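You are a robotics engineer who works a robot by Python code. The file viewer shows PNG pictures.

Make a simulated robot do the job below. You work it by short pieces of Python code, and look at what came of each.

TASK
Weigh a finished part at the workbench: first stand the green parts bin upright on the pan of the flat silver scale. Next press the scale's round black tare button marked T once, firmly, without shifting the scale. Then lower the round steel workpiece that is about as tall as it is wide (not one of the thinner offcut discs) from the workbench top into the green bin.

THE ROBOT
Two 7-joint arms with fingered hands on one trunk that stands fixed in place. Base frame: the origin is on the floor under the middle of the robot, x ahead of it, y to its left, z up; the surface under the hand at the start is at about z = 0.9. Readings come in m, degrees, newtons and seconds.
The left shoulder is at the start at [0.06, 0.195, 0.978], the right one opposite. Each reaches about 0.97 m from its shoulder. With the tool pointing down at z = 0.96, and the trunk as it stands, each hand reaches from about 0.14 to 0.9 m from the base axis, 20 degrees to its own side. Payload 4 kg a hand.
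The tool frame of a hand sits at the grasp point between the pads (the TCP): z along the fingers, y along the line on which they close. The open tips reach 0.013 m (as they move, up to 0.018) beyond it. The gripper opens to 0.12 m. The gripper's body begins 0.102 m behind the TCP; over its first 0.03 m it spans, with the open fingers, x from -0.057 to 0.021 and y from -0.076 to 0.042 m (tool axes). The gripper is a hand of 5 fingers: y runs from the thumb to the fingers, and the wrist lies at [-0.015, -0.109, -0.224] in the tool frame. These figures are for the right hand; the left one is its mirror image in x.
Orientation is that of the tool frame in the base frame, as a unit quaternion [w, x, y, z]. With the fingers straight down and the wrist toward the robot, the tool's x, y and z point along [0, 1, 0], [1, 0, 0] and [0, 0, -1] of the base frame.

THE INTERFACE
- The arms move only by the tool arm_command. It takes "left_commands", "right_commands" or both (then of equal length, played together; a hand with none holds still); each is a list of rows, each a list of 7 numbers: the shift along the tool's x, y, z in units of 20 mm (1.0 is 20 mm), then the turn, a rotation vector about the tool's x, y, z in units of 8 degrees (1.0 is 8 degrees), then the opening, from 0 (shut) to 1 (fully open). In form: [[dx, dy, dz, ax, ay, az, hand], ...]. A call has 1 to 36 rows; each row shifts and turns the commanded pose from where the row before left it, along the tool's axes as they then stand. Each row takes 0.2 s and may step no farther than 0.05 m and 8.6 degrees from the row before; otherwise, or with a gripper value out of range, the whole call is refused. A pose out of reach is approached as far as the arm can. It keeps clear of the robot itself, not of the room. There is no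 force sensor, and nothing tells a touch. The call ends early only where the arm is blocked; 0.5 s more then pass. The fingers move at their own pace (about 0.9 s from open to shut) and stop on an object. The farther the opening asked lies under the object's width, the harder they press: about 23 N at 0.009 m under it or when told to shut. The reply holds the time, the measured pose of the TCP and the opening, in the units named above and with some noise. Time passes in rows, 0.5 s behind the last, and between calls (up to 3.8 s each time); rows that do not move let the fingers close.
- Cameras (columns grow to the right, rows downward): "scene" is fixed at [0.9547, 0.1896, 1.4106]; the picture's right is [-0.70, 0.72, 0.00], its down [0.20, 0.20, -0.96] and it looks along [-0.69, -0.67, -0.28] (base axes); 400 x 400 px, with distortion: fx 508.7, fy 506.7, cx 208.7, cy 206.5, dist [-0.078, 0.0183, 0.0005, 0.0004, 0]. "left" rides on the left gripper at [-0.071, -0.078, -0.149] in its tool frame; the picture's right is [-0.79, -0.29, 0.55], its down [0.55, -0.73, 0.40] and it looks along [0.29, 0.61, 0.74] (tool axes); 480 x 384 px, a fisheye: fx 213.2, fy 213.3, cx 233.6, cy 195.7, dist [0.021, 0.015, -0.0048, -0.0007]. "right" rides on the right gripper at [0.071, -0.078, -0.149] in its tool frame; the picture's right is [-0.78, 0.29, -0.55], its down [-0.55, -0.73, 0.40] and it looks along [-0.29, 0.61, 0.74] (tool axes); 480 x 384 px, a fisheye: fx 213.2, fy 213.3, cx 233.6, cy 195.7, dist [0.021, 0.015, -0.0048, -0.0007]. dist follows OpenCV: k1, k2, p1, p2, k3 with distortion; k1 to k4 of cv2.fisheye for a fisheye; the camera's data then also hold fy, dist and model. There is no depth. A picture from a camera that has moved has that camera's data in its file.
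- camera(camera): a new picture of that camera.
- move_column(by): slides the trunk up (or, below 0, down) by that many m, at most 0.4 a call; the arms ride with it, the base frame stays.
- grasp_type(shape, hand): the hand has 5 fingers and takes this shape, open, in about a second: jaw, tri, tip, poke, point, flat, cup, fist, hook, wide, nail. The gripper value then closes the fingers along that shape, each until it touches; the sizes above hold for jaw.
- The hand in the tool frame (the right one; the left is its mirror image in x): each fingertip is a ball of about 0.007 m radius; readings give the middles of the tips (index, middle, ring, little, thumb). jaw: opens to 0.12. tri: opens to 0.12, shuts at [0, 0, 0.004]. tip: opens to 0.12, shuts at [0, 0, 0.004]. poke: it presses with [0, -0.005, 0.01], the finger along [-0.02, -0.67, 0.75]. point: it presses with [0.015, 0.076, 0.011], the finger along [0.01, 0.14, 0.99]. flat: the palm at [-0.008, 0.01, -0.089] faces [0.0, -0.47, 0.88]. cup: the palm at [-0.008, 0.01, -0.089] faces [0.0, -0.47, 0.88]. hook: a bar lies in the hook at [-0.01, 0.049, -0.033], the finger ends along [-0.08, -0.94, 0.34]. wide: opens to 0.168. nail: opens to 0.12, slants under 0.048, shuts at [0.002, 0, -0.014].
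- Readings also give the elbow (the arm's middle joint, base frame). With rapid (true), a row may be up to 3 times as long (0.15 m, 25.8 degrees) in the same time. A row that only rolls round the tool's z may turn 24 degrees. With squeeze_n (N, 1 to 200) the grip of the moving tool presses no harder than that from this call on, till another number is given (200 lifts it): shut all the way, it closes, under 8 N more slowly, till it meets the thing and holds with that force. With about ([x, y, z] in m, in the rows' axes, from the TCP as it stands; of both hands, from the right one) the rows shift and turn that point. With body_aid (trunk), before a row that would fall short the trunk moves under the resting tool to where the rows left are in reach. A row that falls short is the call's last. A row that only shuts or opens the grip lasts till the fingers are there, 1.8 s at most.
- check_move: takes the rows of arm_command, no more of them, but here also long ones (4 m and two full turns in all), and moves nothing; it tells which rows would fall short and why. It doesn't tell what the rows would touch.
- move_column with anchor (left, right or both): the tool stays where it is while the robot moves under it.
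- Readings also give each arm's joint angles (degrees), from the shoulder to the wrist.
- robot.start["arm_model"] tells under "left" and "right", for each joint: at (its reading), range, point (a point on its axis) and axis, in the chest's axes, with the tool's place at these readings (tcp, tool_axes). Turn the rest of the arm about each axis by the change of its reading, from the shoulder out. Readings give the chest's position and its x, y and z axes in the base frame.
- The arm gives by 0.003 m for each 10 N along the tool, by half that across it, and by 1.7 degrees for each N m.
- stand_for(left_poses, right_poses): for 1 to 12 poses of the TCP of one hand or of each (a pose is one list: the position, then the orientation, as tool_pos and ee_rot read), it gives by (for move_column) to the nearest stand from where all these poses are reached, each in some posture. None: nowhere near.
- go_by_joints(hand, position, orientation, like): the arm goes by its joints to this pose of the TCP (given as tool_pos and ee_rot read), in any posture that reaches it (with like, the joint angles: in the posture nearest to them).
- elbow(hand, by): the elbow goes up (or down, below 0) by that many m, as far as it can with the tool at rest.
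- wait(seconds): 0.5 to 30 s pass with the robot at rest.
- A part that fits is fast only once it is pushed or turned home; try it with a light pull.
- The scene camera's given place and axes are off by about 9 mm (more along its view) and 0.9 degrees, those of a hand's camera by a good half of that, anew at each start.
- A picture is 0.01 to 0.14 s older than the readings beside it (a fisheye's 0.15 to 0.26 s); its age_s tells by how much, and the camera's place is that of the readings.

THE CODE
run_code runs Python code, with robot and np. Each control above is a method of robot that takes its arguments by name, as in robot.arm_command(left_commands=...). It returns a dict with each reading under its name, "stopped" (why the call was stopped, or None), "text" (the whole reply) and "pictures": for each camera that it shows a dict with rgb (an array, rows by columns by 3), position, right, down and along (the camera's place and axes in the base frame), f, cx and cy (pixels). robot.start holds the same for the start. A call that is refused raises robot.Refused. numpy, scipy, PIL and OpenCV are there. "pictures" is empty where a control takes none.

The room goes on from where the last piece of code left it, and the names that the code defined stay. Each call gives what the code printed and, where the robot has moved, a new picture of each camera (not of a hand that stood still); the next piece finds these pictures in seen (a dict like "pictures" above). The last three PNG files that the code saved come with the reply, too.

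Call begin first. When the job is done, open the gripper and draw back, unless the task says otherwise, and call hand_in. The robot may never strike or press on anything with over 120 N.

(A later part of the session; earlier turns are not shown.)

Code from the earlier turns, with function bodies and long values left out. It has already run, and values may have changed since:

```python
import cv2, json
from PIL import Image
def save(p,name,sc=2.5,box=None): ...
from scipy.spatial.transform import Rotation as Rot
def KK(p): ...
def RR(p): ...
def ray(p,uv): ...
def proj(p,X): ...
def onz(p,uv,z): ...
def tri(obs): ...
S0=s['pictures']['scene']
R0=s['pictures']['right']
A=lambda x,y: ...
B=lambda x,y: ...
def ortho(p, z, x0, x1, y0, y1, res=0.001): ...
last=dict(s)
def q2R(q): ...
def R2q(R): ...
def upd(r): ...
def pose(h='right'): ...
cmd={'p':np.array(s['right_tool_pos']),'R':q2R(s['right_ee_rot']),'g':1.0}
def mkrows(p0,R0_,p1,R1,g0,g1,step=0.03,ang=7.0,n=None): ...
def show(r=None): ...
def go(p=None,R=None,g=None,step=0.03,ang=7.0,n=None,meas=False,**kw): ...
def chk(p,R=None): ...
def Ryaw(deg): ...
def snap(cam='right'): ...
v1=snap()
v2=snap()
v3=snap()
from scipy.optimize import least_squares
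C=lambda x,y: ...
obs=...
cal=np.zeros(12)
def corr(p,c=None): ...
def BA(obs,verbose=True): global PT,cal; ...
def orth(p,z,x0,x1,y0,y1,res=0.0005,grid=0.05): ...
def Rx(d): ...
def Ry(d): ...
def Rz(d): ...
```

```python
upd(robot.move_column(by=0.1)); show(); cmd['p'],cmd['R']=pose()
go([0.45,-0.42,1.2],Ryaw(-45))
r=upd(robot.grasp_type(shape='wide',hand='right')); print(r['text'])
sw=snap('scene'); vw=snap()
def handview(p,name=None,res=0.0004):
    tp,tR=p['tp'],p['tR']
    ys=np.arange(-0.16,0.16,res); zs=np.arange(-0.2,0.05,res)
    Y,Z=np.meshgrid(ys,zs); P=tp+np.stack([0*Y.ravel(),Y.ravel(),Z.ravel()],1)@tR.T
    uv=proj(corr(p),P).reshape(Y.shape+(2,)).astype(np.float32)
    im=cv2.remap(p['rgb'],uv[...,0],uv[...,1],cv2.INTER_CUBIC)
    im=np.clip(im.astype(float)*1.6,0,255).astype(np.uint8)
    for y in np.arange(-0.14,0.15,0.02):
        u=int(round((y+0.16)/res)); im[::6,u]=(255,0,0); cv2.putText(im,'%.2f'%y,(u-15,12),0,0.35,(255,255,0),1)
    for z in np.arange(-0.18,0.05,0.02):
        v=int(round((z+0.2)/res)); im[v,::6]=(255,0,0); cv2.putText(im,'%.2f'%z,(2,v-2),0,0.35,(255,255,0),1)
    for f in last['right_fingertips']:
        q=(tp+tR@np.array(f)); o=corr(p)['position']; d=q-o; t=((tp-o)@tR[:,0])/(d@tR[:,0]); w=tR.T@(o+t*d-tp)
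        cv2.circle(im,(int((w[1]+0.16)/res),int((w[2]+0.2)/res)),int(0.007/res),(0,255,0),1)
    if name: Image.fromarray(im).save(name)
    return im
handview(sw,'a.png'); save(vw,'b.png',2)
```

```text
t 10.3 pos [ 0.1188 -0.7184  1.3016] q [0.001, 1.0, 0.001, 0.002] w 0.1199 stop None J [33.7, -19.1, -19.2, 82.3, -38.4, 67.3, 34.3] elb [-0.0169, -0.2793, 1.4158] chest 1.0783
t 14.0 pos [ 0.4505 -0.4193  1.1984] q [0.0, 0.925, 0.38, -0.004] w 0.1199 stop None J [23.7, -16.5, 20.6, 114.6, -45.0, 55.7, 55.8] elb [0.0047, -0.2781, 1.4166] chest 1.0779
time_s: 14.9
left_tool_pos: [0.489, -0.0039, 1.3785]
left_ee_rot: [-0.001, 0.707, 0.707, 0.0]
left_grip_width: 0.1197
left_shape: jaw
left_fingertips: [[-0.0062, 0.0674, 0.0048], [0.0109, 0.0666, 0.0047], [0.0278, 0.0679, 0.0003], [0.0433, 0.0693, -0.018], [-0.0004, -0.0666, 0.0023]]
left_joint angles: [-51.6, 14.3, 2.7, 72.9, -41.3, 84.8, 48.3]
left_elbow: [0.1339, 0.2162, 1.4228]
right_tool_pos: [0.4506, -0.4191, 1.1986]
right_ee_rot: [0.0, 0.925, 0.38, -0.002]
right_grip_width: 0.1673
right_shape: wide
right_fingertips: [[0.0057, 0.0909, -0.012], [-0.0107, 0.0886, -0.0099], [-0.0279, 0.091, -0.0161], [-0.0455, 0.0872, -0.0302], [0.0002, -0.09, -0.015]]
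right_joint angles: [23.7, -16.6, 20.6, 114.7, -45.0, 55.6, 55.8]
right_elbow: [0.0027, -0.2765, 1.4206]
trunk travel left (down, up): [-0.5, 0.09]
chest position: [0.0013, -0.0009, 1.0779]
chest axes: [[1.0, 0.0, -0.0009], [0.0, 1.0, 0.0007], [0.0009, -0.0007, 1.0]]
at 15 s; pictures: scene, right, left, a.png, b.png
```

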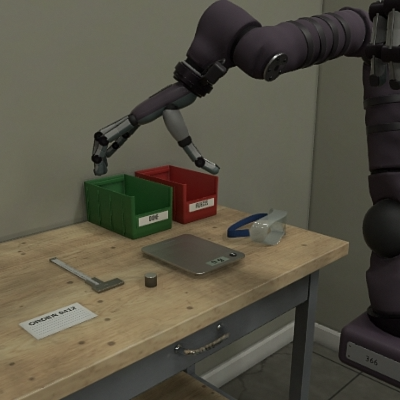

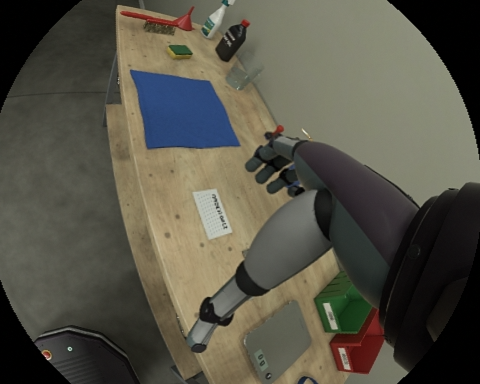

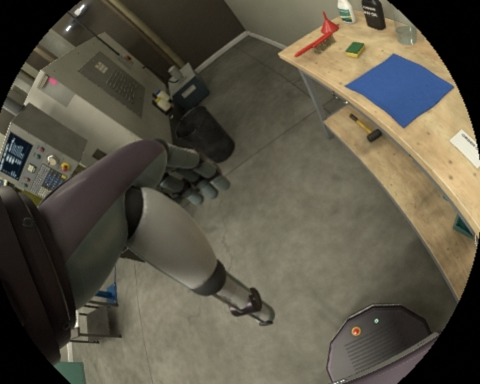

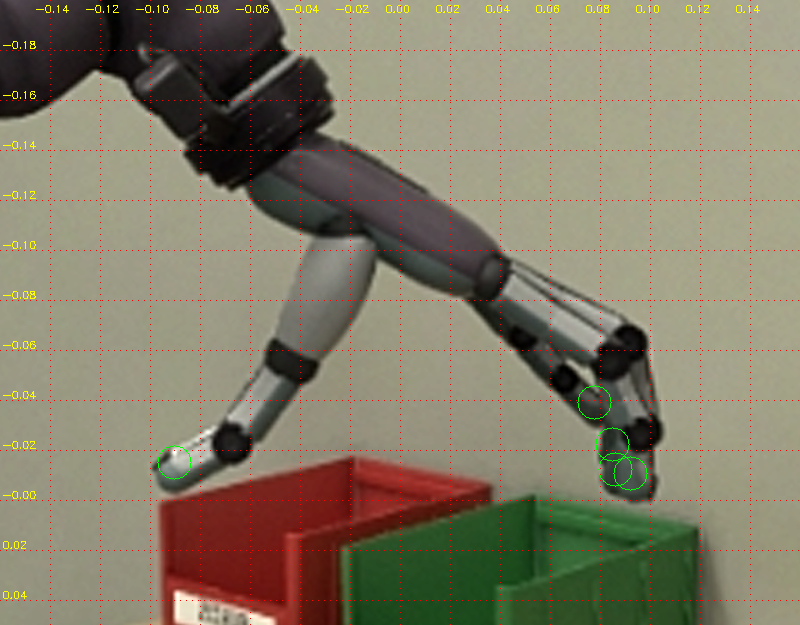

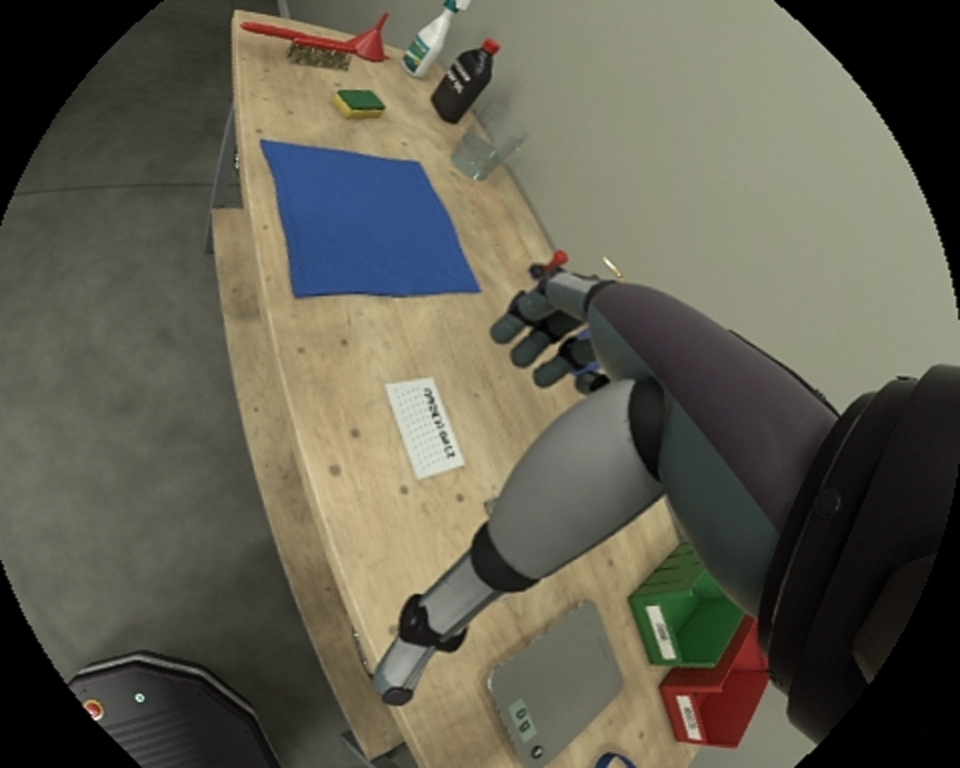

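```python
r=upd(robot.grasp_type(shape='jaw',hand='right'))
ims=[]
for g in (0.4,0.0):
    go(g=g,n=1); upd(robot.wait(seconds=0.5)); print(last['right_fingertips'])
    sj=snap('scene'); ims.append(handview(sj)[:,100:700])
vshut=snap()
Image.fromarray(np.hstack(ims)).save('a.png'); save(vshut,'b.png',2)
```

```text
t 17.8 pos [ 0.4505 -0.4191  1.1985] q [-0.001, 0.925, 0.38, -0.003] w 0.0482 stop None J [23.7, -16.6, 20.6, 114.7, -45.0, 55.6, 55.8] elb [0.0027, -0.2765, 1.4206] chest 1.0779
[[0.0062, 0.0306, 0.005], [-0.0111, 0.03, 0.0051], [-0.0272, 0.0317, 0.0002], [-0.042, 0.034, -0.0151], [0.0001, -0.0317, 0.0037]]
t 20.8 pos [ 0.4505 -0.4191  1.1986] q [-0.001, 0.925, 0.38, -0.003] w 0.0 stop None J [23.7, -16.6, 20.6, 114.6, -45.0, 55.6, 55.8] elb [0.0027, -0.2765, 1.4206] chest 1.0779
[[0.0044, -0.004, 0.0025], [-0.0104, -0.0024, 0.0022], [-0.0276, 0.0045, -0.0003], [-0.042, 0.0063, -0.0143], [-0.0013, 0.0134, -0.0033]]
at 23 s; pictures: scene, right, a.png, b.png
```

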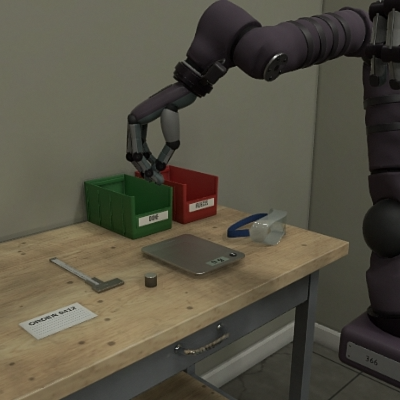

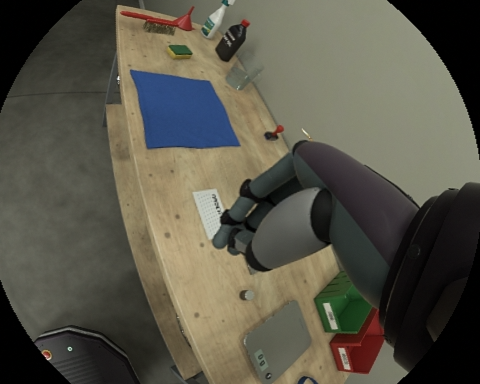

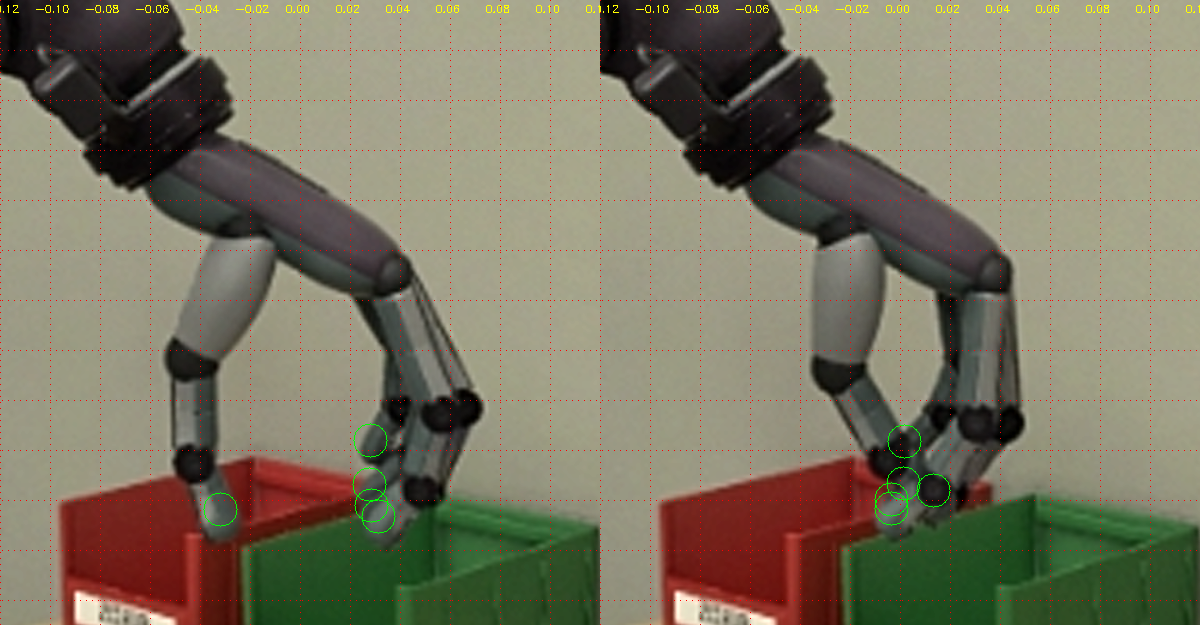

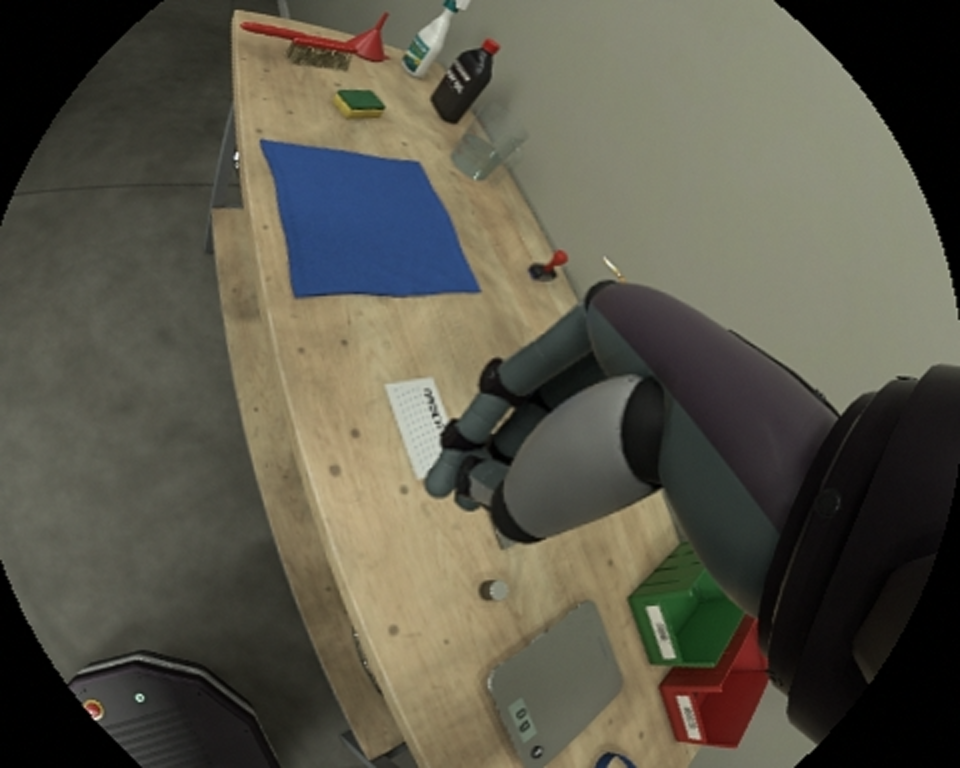

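```python
go(g=0.5,n=1)
def chkpath(ps):
    rows=[];p0,R0_=cmd['p'],cmd['R']
    for p,R in ps:
        p=np.array(p,float); rows+=mkrows(p0,R0_,p,R,.5,.5,0.08,15); p0,R0_=p,R
    print(len(rows),robot.check_move(right_commands=rows)['text'].split('\n')[0])
for t in (25,30,35,40):
    R=Rx(-t)@Ryaw(0)
    print(t); chkpath([([0.2,-0.75,1.15],R),([0.172,-0.93,1.08],R),([0.172,-0.99,0.96],R),([0.172,-0.98,1.01],R),([0.213,-0.73,1.01],R),([0.213,-0.73,0.98],R),([0.213,-0.70,1.1],R)])
```

```text
t 26.4 pos [ 0.4506 -0.4191  1.1985] q [-0.001, 0.925, 0.38, -0.003] w 0.0614 stop None J [23.7, -16.6, 20.6, 114.7, -45.0, 55.6, 55.8] elb [0.0027, -0.2765, 1.4206] chest 1.0779
25
19 every row is in reach
30
19 every row is in reach
35
19 every row is in reach
40
19 every row is in reach
at 26 s; pictures: scene, right
```

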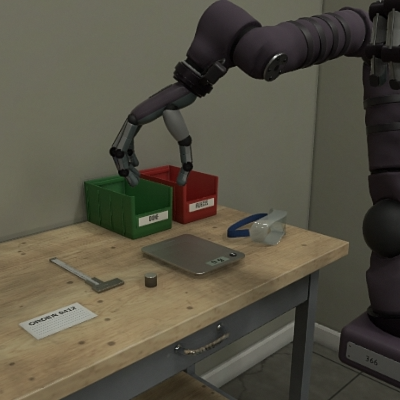

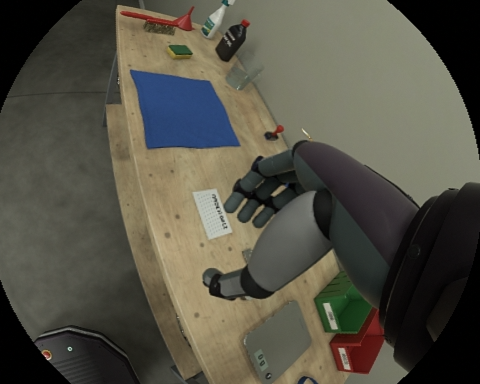

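```python
RG=Rx(-30)@Ryaw(0)
go([0.2,-0.75,1.15],RG); upd(robot.wait(seconds=0.5)); v4=snap(); s4=snap('scene')
go([0.172,-0.93,1.08],RG,step=0.02); upd(robot.wait(seconds=0.5)); v5=snap(); s5=snap('scene')
def binlines():
    P=PT
    def low(a,b): return b
    blb=P['b_blt'].copy(); blb[2]=P['b_flb'][2]; brb=P['b_brt'].copy(); brb[2]=blb[2]
    return [(P['b_flb'],P['b_frb']),(P['b_flb'],P['b_flt']),(P['b_frb'],P['b_frt']),(P['b_flt'],P['b_blt']),(P['b_blt'],P['b_brt']),(P['b_brt'],P['b_frt']),(P['b_flb'],blb),(blb,P['b_blt'])]
def over(p,name=None,sc=2.5,box=None,pts=(),lines=(),tips=True,gain=1.0):
    im=p['rgb']; box=box or (0,0,im.shape[1],im.shape[0])
    im=cv2.resize(np.ascontiguousarray(im[box[1]:box[3],box[0]:box[2]]),None,fx=sc,fy=sc,interpolation=cv2.INTER_CUBIC)
    im=np.clip(im*gain,0,255).astype(np.uint8)
    q=corr(p); T=lambda X:((proj(q,X)+.5-np.array(box[:2]))*sc-.5)
    for X in pts:
        u=T(X)[0]; cv2.drawMarker(im,(int(round(u[0])),int(round(u[1]))),(255,0,0),cv2.MARKER_CROSS,9,1)
    for a,b in lines:
        for u in T(np.linspace(a,b,25)): cv2.circle(im,(int(round(u[0])),int(round(u[1]))),1,(255,255,0),-1)
    if tips:
        for f in last['right_fingertips']:
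            X=p['tp']+p['tR']@np.array(f); u=T(X)[0]; cv2.circle(im,(int(round(u[0])),int(round(u[1]))),int(0.007/np.linalg.norm(X-q['position'])*p['f']*sc),(0,255,255),1)
    if name: Image.fromarray(im).save(name)
    return im
over(v4,'a.png',pts=list(PT.values()));over(v5,'b.png',pts=list(PT.values()));over(s5,'c.png',4,(50,60,300,300),lines=binlines())
```

```text
t 29.8 pos [ 0.1978 -0.7504  1.1513] q [0.182, 0.684, 0.682, -0.183] w 0.0612 stop None J [-9.2, -36.2, -48.5, 102.5, -35.0, 43.4, -53.8] elb [-0.1211, -0.3524, 1.3377] chest 1.077
t 32.9 pos [ 0.171  -0.9294  1.0817] q [0.181, 0.684, 0.683, -0.182] w 0.0612 stop None J [-53.2, -45.3, -82.0, 62.7, -44.0, 55.6, -70.1] elb [-0.0575, -0.4868, 1.2373] chest 1.0771
at 33 s; pictures: scene, right, a.png, b.png, c.png
```

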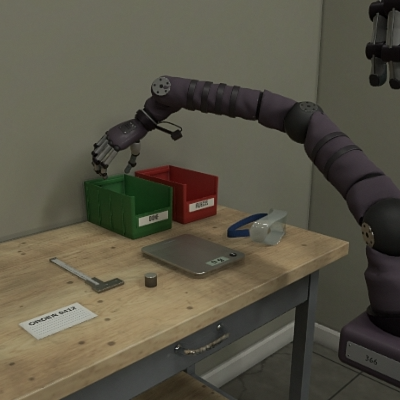

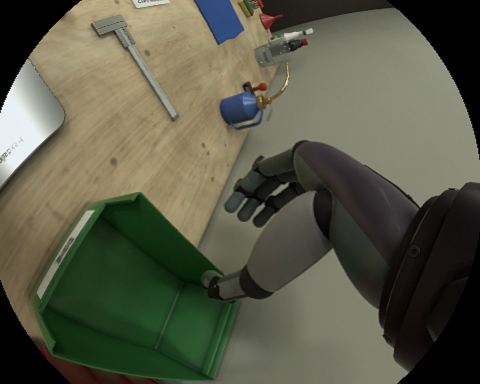

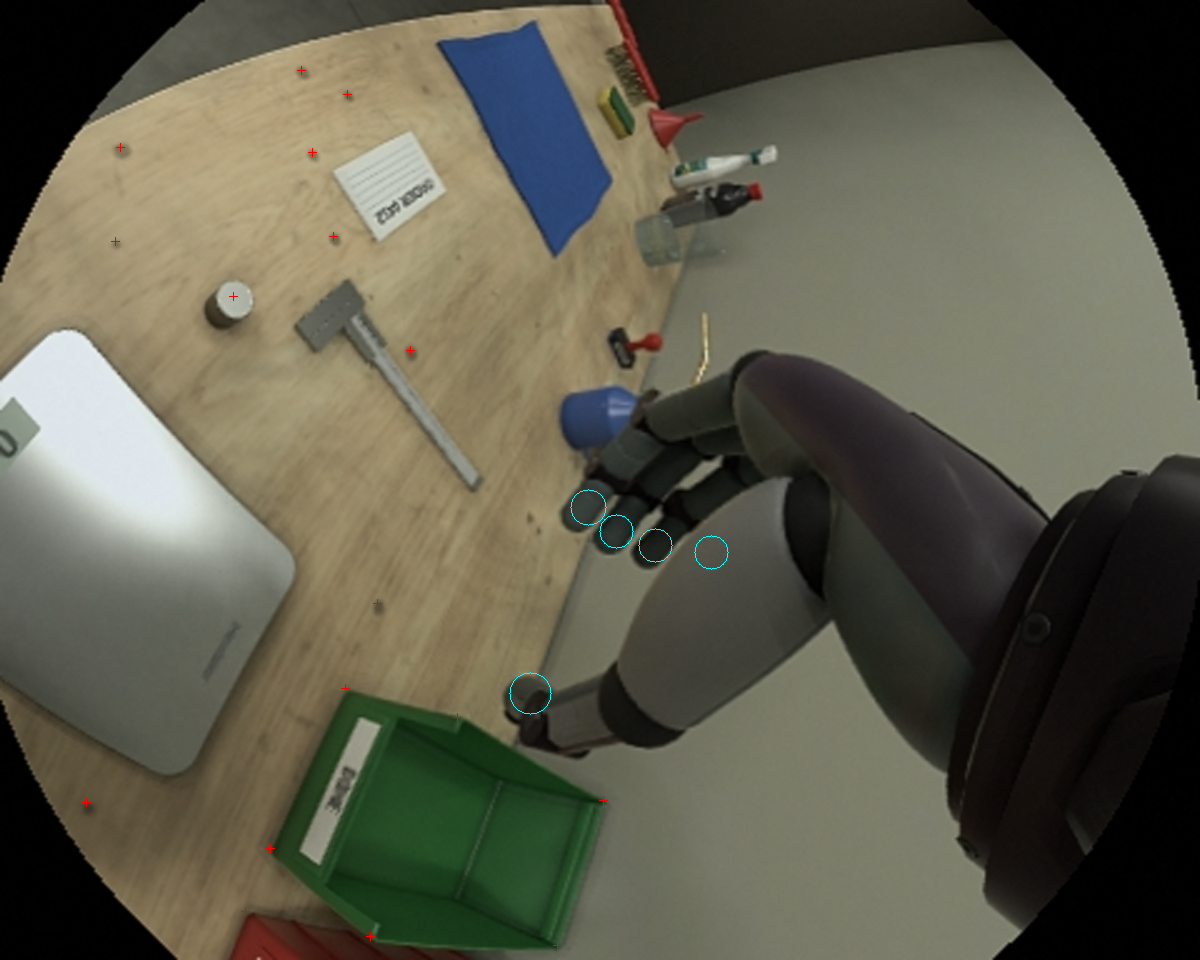

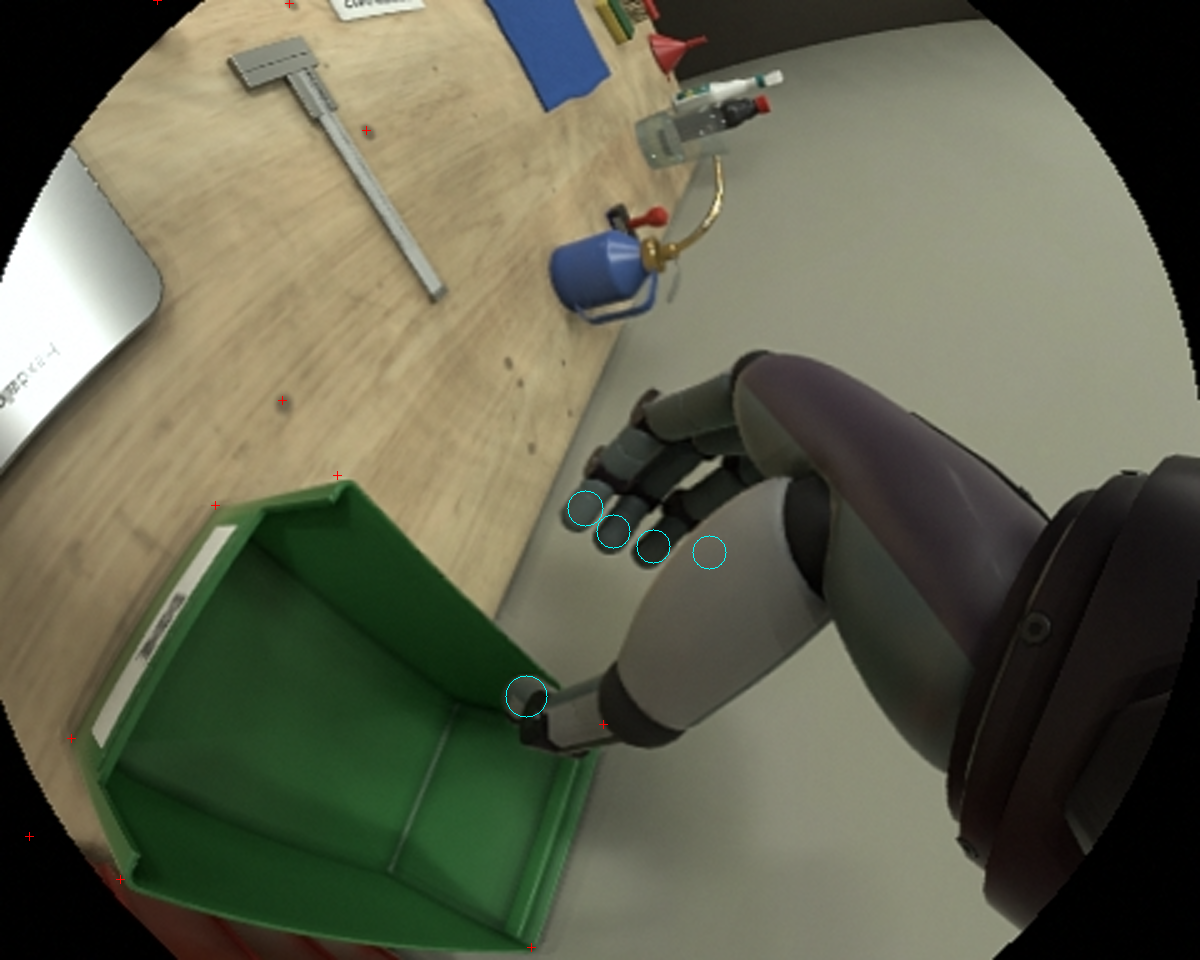

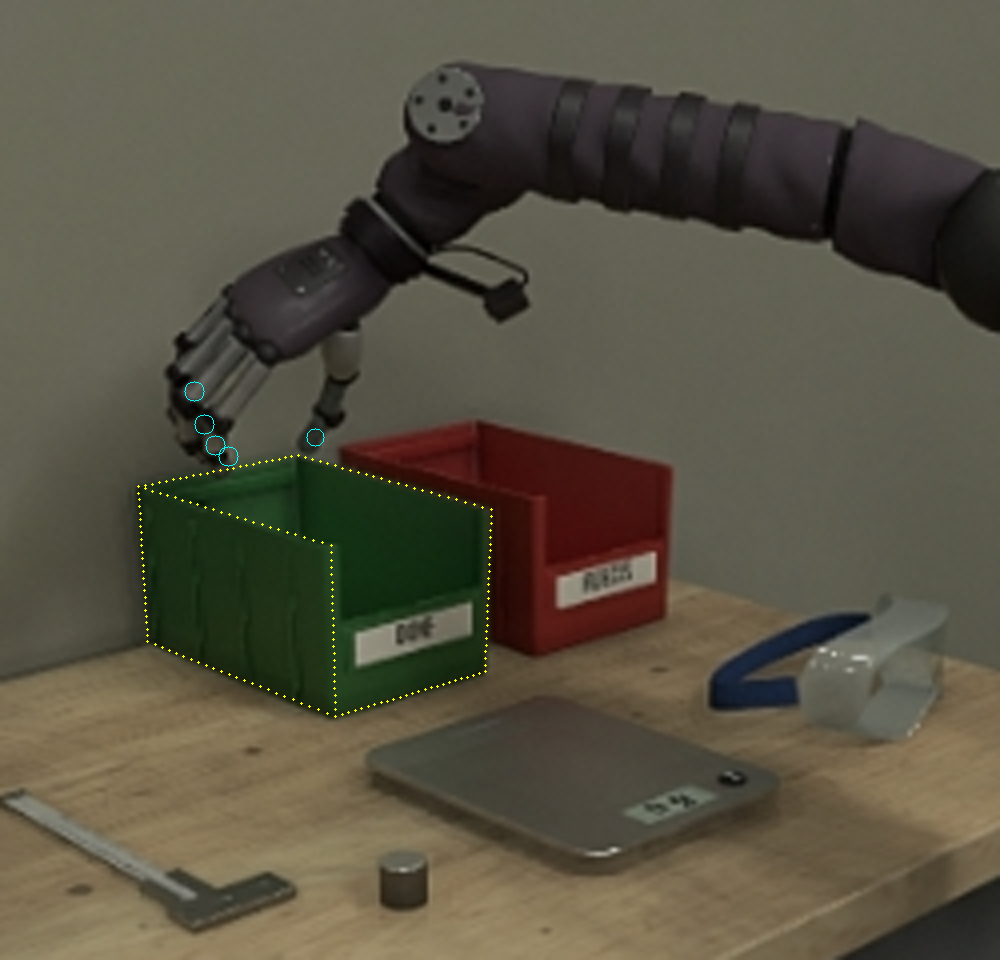

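```python
add={'k1':[(v4,(122,150))],'k2':[(v4,(379,606)),(v5,(283,403))],'k3':[(v4,(89,805))],'k4':[(v4,(411,353)),(v5,(368,132))],'k5':[(v4,(335,239))],'k6':[(v4,(313,155))],'k7':[(v4,(303,73))],'k8':[(v4,(349,97))],'k9':[(v4,(116,244))],'cyl':[(v4,(234,300))],
'b_flb':[(v4,(347,691)),(v5,(217,509))],'b_frb':[(v4,(272,851)),(v5,(76,741))],'b_blt':[(v4,(605,803))],'b_brt':[(v4,(557,948)),(v5,(534,948))],'b_flt':[(v4,(463,718)),(v5,(350,480))],'b_frt':[(v4,(375,942)),(v5,(133,888))]}
for n,l in add.items(): obs[n]+= [(p,C(*uv)) for p,uv in l]
fixed=[] # (picture, world point, uv, sigma)
ft=np.array(last['right_fingertips'])
E=lambda x,y:((x+.5)/4+50-.5,(y+.5)/4+60-.5)
fixed.append((s5,s5['tp']+s5['tR']@ft[4],E(309,442),1.0))
def HV(p,u,v): return proj(corr(p),p['tp']+p['tR']@np.array([0,u*0.0004-0.16,v*0.0004-0.2]))[0]
fixed.append((sw,sw['tp']+sw['tR']@np.array([0.0002,-0.09,-0.015]),HV(sw,171,473),1.0))
fixed.append((sw,sw['tp']+sw['tR']@np.array([0.0057,0.0909,-0.012]),HV(sw,636,482),1.0))
def corr(p,c=None,dv=None):
    c=cal if c is None else c
    q=dict(p); k=(c[:6] if p['model']=='fisheye' else c[6:12])+(p.get('dv',np.zeros(6)) if dv is None else dv)
    R=RR(p); q['position']=np.array(p['position'])+R@k[:3]; R2=R@Rot.from_rotvec(k[3:]).as_matrix()
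    q['right'],q['down'],q['along']=R2.T
    return q
def BA(obs,verbose=True):
    global cal,PT
    names=list(obs); vs={}
    for n in names:
        for p,uv in obs[n]:
            if p['model']=='fisheye': vs[id(p)]=p
    ids=list(vs); nv=len(ids)
    X0=np.array([tri([(corr(p),uv) for p,uv in obs[n]])[0] for n in names])
    def f(x):
        c=x[:12];D=x[12:12+6*nv].reshape(-1,6);X=x[12+6*nv:].reshape(-1,3);r=[]
        cc={i:corr(vs[i],c,d) for i,d in zip(ids,D)}; sc_=corr(S0,c)
        for n,P in zip(names,X):
            for p,uv in obs[n]:
                r+=list((proj(cc.get(id(p),sc_),P)[0]-uv)/(0.4 if n[0] not in 'br' else 1.2))
        for p,P,uv,sg in fixed: r+=list((proj(sc_,P)[0]-uv)/sg)
        r+=list(c/np.array([.004]*3+[.007]*3+[.01]*3+[.012]*3))
        r+=list((D/np.array([.0006]*3+[.002]*3)).ravel())
        kz=np.array([P[2] for n,P in zip(names,X) if n[0]=='k']); r+=list((kz-kz.mean())/0.0005)
        return np.array(r)
    so=least_squares(f,np.r_[cal,np.zeros(6*nv),X0.ravel()],loss='soft_l1',x_scale=0.01,max_nfev=40)
    cal=so.x[:12];PT=dict(zip(names,so.x[12+6*nv:].reshape(-1,3)))
    for i,d in zip(ids,so.x[12:12+6*nv].reshape(-1,6)): vs[i]['dv']=d
    if verbose:
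        print(cal)
        for n in names: print(n,PT[n],[round(float(np.linalg.norm(proj(corr(p),PT[n])[0]-uv)),1) for p,uv in obs[n]])
        print([proj(corr(S0),P)[0]-uv for p,P,uv,sg in fixed])
BA(obs)
```

```text
[ 0.0038  0.0004 -0.0068 -0.008   0.0034  0.0013  0.0022  0.0212  0.0055 -0.0052 -0.0063 -0.0116]
T [ 0.0858 -0.5795  0.9175] [0.1, 0.2, 0.3, 0.0, 0.1]
cyl [ 0.3143 -0.6159  0.9214] [0.1, 0.1, 0.1, 0.0, 0.1, 0.2]
k1 [ 0.3248 -0.4796  0.8981] [0.1, 0.1, 0.1, 0.1, 0.1]
k2 [ 0.2433 -0.8611  0.898 ] [0.2, 0.2, 0.2, 0.3, 0.1, 0.1, 0.4]
k3 [ 0.012  -0.7345  0.8981] [0.2, 0.2, 0.2, 0.2, 0.2]
k4 [ 0.4373 -0.7507  0.8982] [0.2, 0.3, 0.2, 0.3, 0.2, 0.1]
k5 [ 0.4393 -0.6275  0.898 ] [0.2, 0.1, 0.3, 0.1, 0.4, 0.1]
k6 [ 0.4715 -0.555   0.898 ] [0.0, 0.2, 0.2, 0.2, 0.1]
k7 [ 0.5154 -0.479   0.898 ] [0.1, 0.2, 0.1, 0.3, 0.2]
k8 [ 0.5522 -0.5174  0.8981] [0.1, 0.3, 0.1, 0.0, 0.2]
k9 [ 0.2826 -0.535   0.898 ] [0.2, 0.2, 0.5, 0.3, 0.2, 0.2]
b_flb [ 0.1697 -0.8687  0.9016] [0.2, 0.2, 0.1, 0.4, 0.1, 0.3]
b_frb [ 0.0331 -0.8703  0.9007] [0.5, 0.7, 0.6, 0.5, 0.4, 0.5]
b_blt [ 0.1742 -1.0972  1.0242] [0.9, 0.3, 0.4, 0.3, 0.3]
b_flt [ 0.1731 -0.8655  1.0256] [2.0, 0.9, 0.6, 0.5, 0.7, 1.3]
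b_frt [ 0.0256 -0.8701  1.0223] [0.2, 0.2, 1.0, 1.6, 1.1, 0.4]
b_brt [ 0.0286 -1.0977  1.0239] [1.3, 0.7, 0.2, 0.7, 0.4]
r_flb [-0.0211 -0.8721  0.9006] [0.2, 0.5, 0.3]
r_blt [-0.0201 -1.1063  1.0212] [0.3, 0.3]
r_flt [-0.0204 -0.8642  1.025 ] [0.5, 0.4]
[array([1.0925, 0.1753]), array([-0.571 , -0.2619]), array([1.1849, 0.338 ])]
at 33 s; pictures: none, as the robot has not moved
```

```python
RG=Ry(5)@Rx(-30)@Ryaw(0)
chk([0.1715,-0.988,0.964],RG)
go([0.1735,-0.975,1.05],RG,step=0.015,meas=True)
go([0.1725,-0.985,1.0],RG,step=0.012)
upd(robot.wait(seconds=0.5)); v6=snap(); s6=snap('scene')
over(v6,'b.png',lines=binlines());over(s6,'c.png',5,(50,100,250,280),lines=binlines(),gain=1.4)
```

```text
every row is in reach
right fingertips at the last pose, as now bent (base frame): [[0.207, -0.985, 0.954], [0.207, -1.001, 0.962], [0.21, -1.012, 0.974], [0.213, -1.018, 0.995], [0.132, -0.99, 0.964]]
t 35.0 pos [ 0.1743 -0.9766  1.0491] q [0.154, 0.673, 0.692, -0.213] w 0.0612 stop None J [-70.0, -50.0, -88.3, 43.7, -52.7, 63.2, -76.2] elb [0.0019, -0.5211, 1.2006] chest 1.0771
t 36.5 pos [ 0.1743 -0.9854  0.9976] q [0.154, 0.673, 0.692, -0.213] w 0.0612 stop None J [-69.5, -53.8, -89.8, 46.4, -53.8, 58.6, -76.8] elb [-0.0051, -0.5299, 1.1772] chest 1.0771
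at 37 s; pictures: scene, right, b.png, c.png
```

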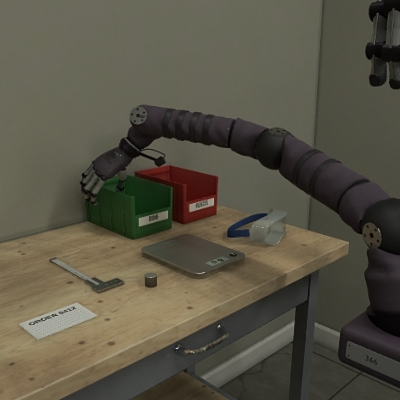

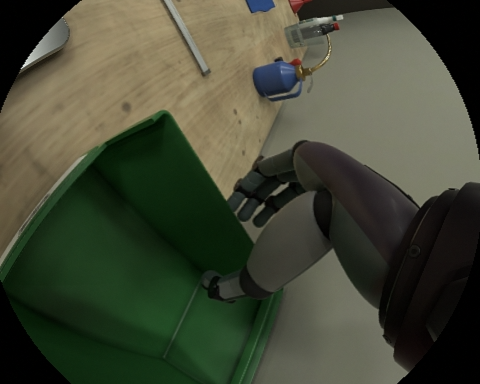

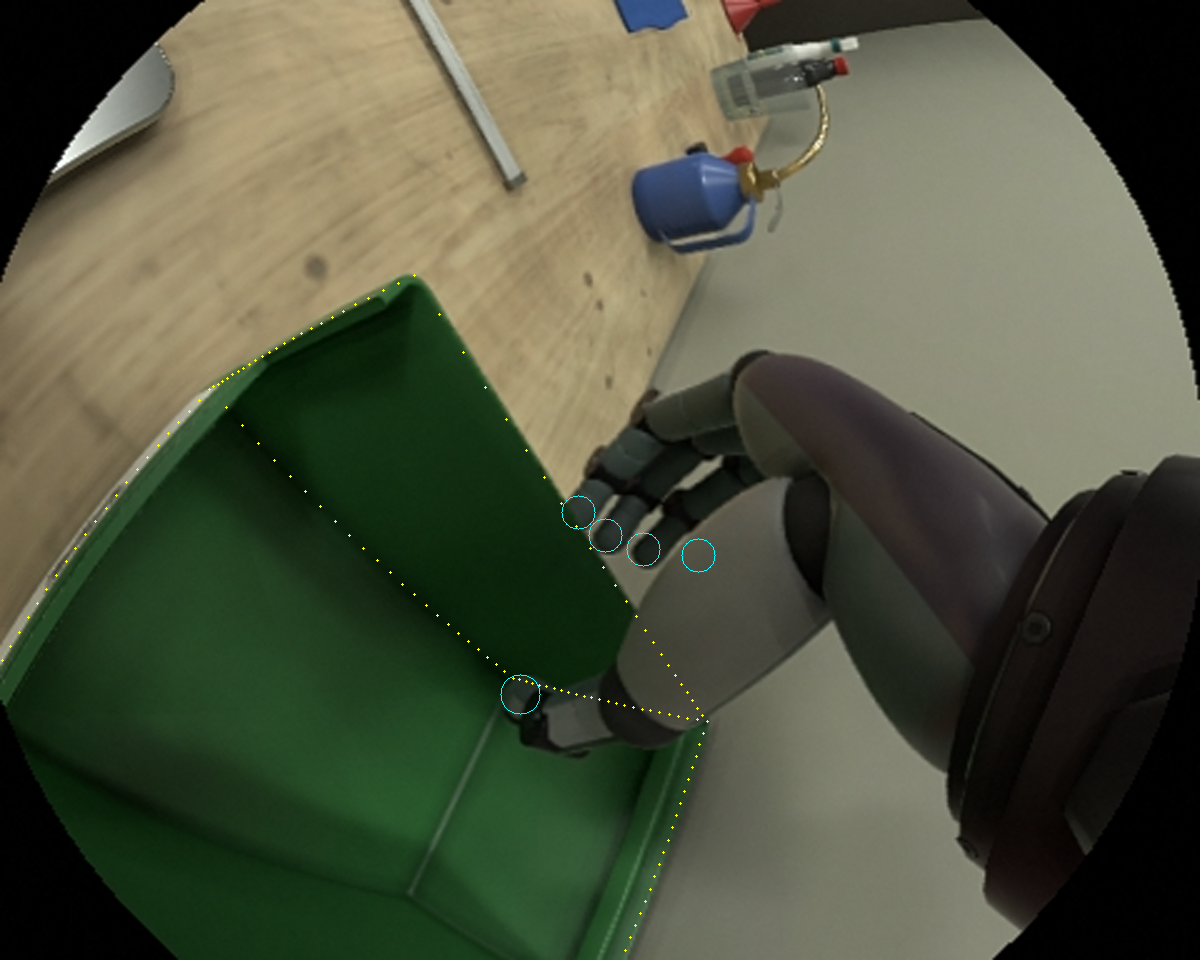

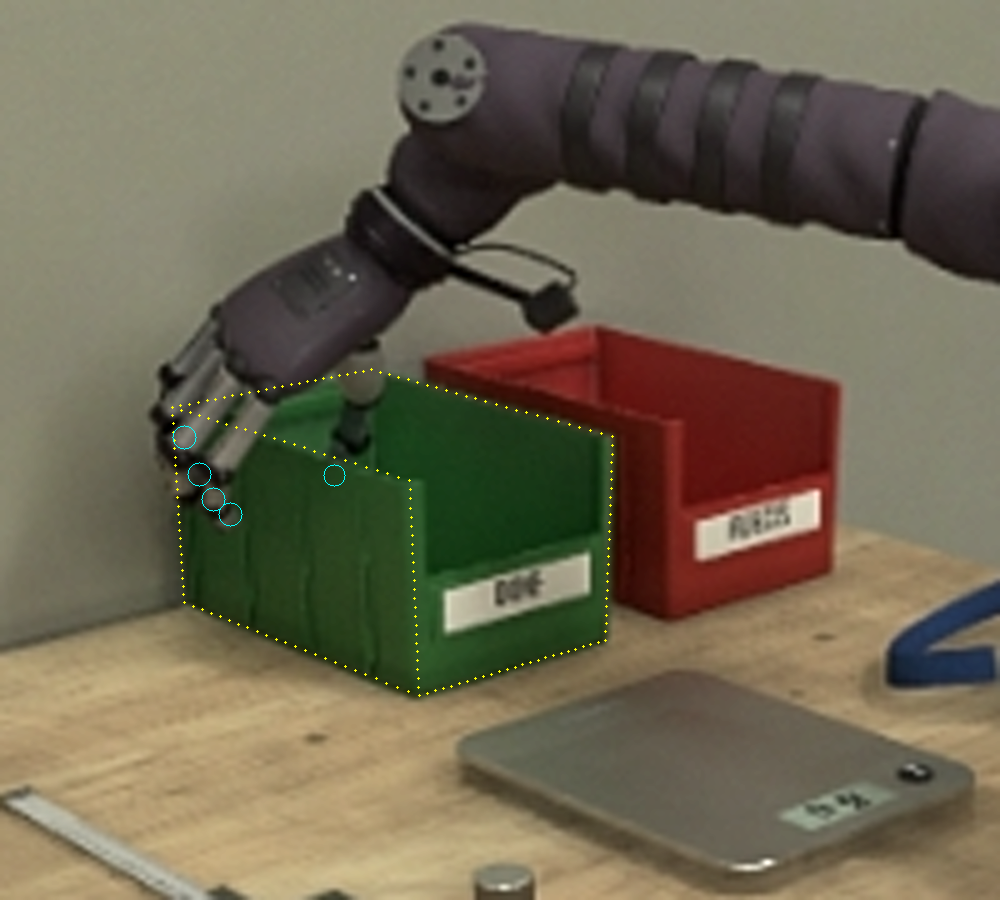

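```python
go([0.1705,-0.988,0.964],RG,step=0.01,meas=True)
v7=snap()
go(g=0.25,n=2); go(g=0.1,n=2); go(g=0.0,n=4)
upd(robot.wait(seconds=0.5)); print(last['right_fingertips']); v8=snap(); s8=snap('scene')
over(v8,'b.png',lines=binlines(),gain=1.3);over(s8,'c.png',5,(50,100,250,280),lines=binlines(),gain=1.4)
```

```text
t 38.2 pos [ 0.1695 -0.987   0.9644] q [0.155, 0.673, 0.692, -0.212] w 0.0612 stop None J [-68.5, -56.3, -90.6, 48.5, -54.3, 55.7, -77.4] elb [-0.0108, -0.5298, 1.163] chest 1.0771
t 39.7 pos [ 0.1698 -0.9868  0.9641] q [0.154, 0.673, 0.692, -0.213] w 0.0282 stop None J [-68.6, -56.3, -90.7, 48.5, -54.3, 55.6, -77.4] elb [-0.0108, -0.5298, 1.163] chest 1.0771
t 41.1 pos [ 0.1698 -0.9868  0.964 ] q [0.154, 0.673, 0.692, -0.213] w 0.0129 stop None J [-68.6, -56.3, -90.7, 48.5, -54.3, 55.6, -77.4] elb [-0.0108, -0.5298, 1.163] chest 1.0771
t 42.9 pos [ 0.17   -0.987   0.9641] q [0.155, 0.672, 0.692, -0.213] w 0.0001 stop None J [-68.6, -56.3, -90.6, 48.3, -54.3, 55.8, -77.6] elb [-0.0108, -0.5298, 1.163] chest 1.0771
[[0.0079, 0.0071, 0.004], [-0.0105, 0.0072, 0.0041], [-0.0275, 0.0052, -0.0002], [-0.0429, 0.0061, -0.0152], [0.0012, -0.0059, 0.0028]]
at 43 s; pictures: scene, right, b.png, c.png
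```

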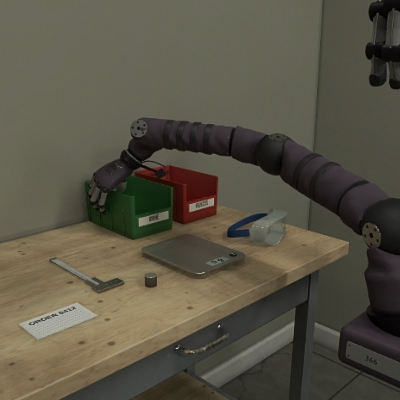

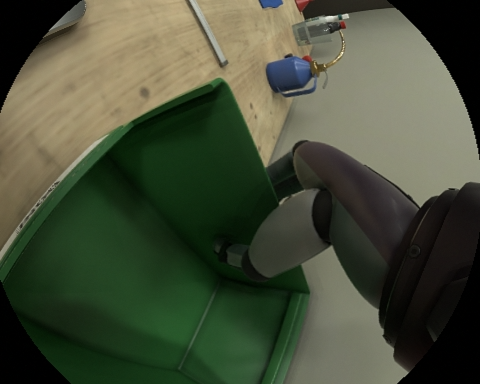

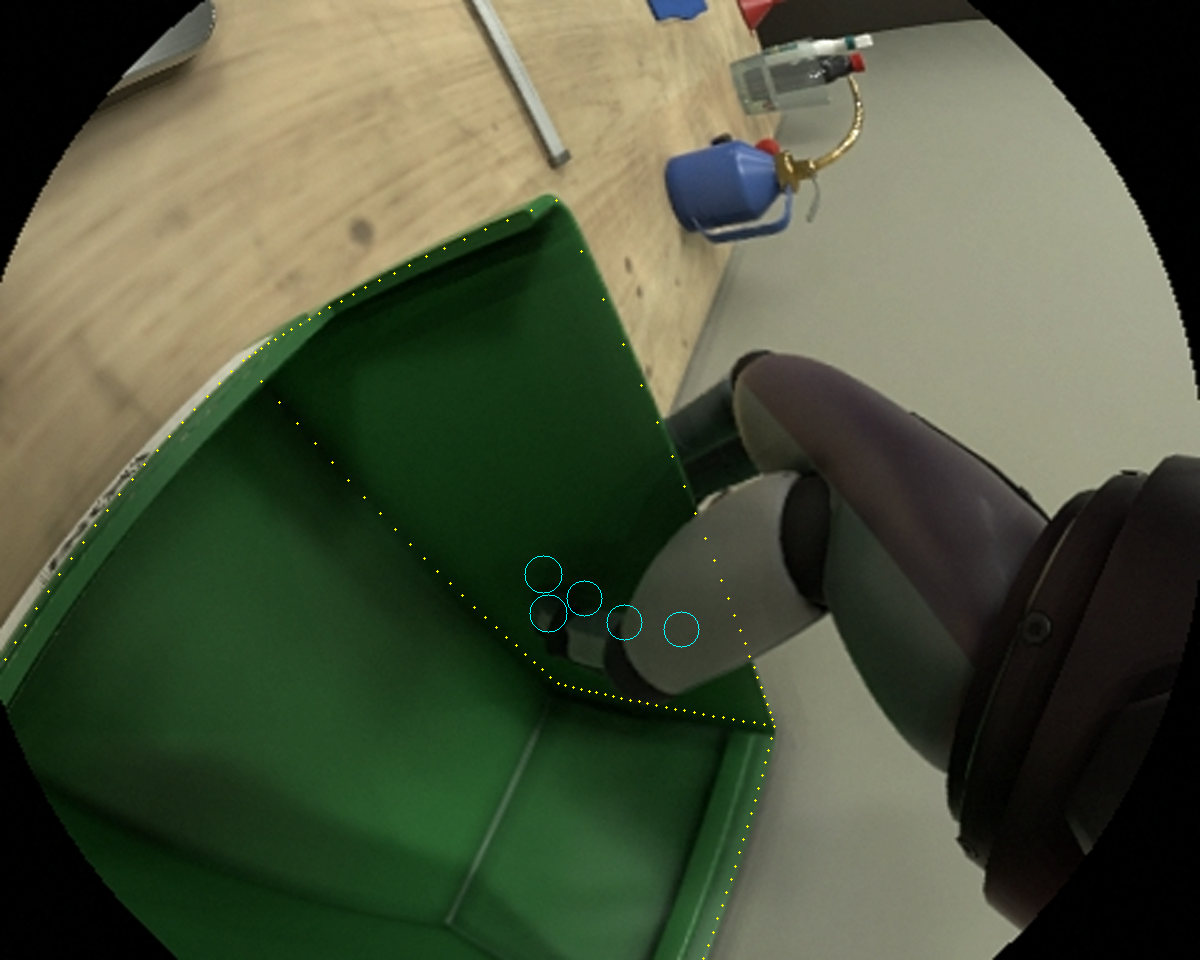

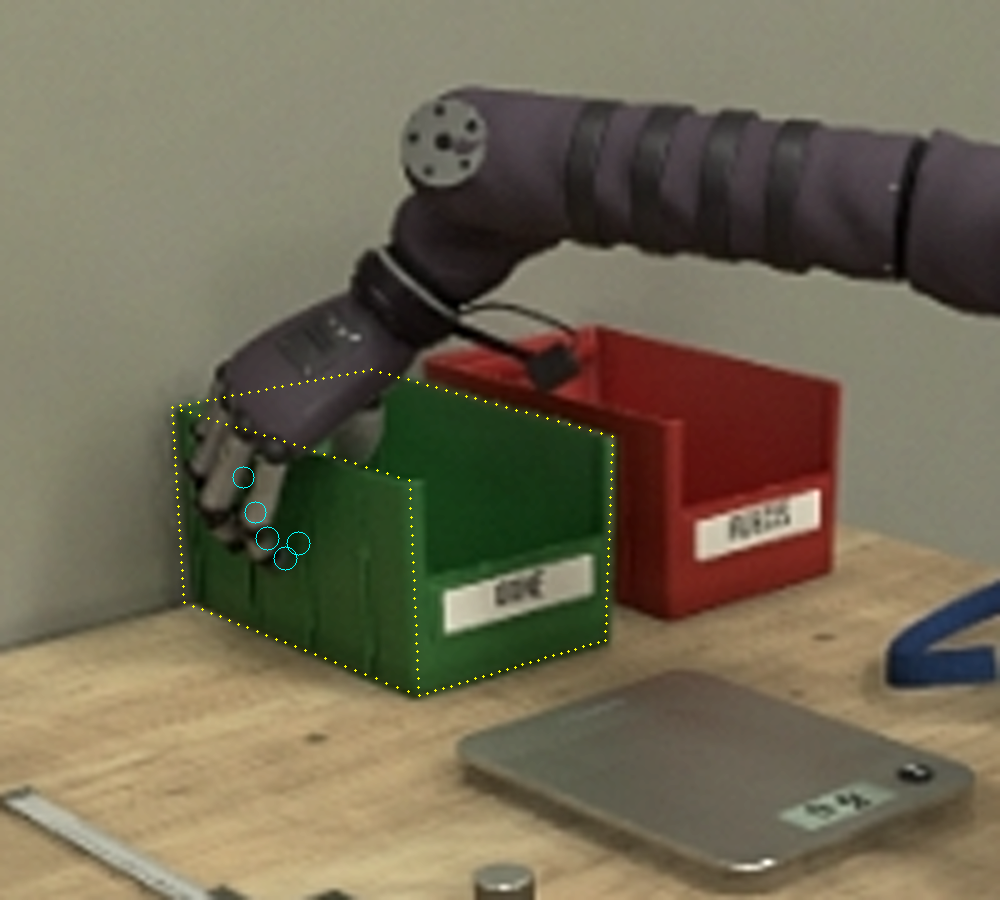

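```python
PG,RGm=pose()
go(cmd['p']+[0.003,0.008,0.025],step=0.004)
upd(robot.wait(seconds=0.5)); print(last['right_fingertips']); v9=snap(); s9=snap('scene')
def heldlines(dR=np.eye(3),dp=np.zeros(3)):
    p,R=pose(); f=lambda X:p+dp+dR@R@RGm.T@(X-PG)
    return [(f(a),f(b)) for a,b in binlines()]
over(v9,'b.png',lines=heldlines(),gain=1.3);over(s9,'c.png',5,(50,100,250,280),lines=heldlines(),gain=1.4)
```

```text
t 45.2 pos [ 0.1704 -0.981   0.9884] q [0.154, 0.673, 0.692, -0.211] w 0.0001 stop None J [-67.3, -54.1, -89.7, 49.8, -53.4, 56.7, -76.0] elb [-0.0181, -0.5255, 1.1801] chest 1.0771
[[0.0079, 0.0073, 0.0037], [-0.0114, 0.0057, 0.0033], [-0.0279, 0.0031, 0.0001], [-0.0429, 0.0061, -0.0152], [0.0018, -0.0055, 0.0034]]
at 46 s; pictures: scene, right, b.png, c.png
```

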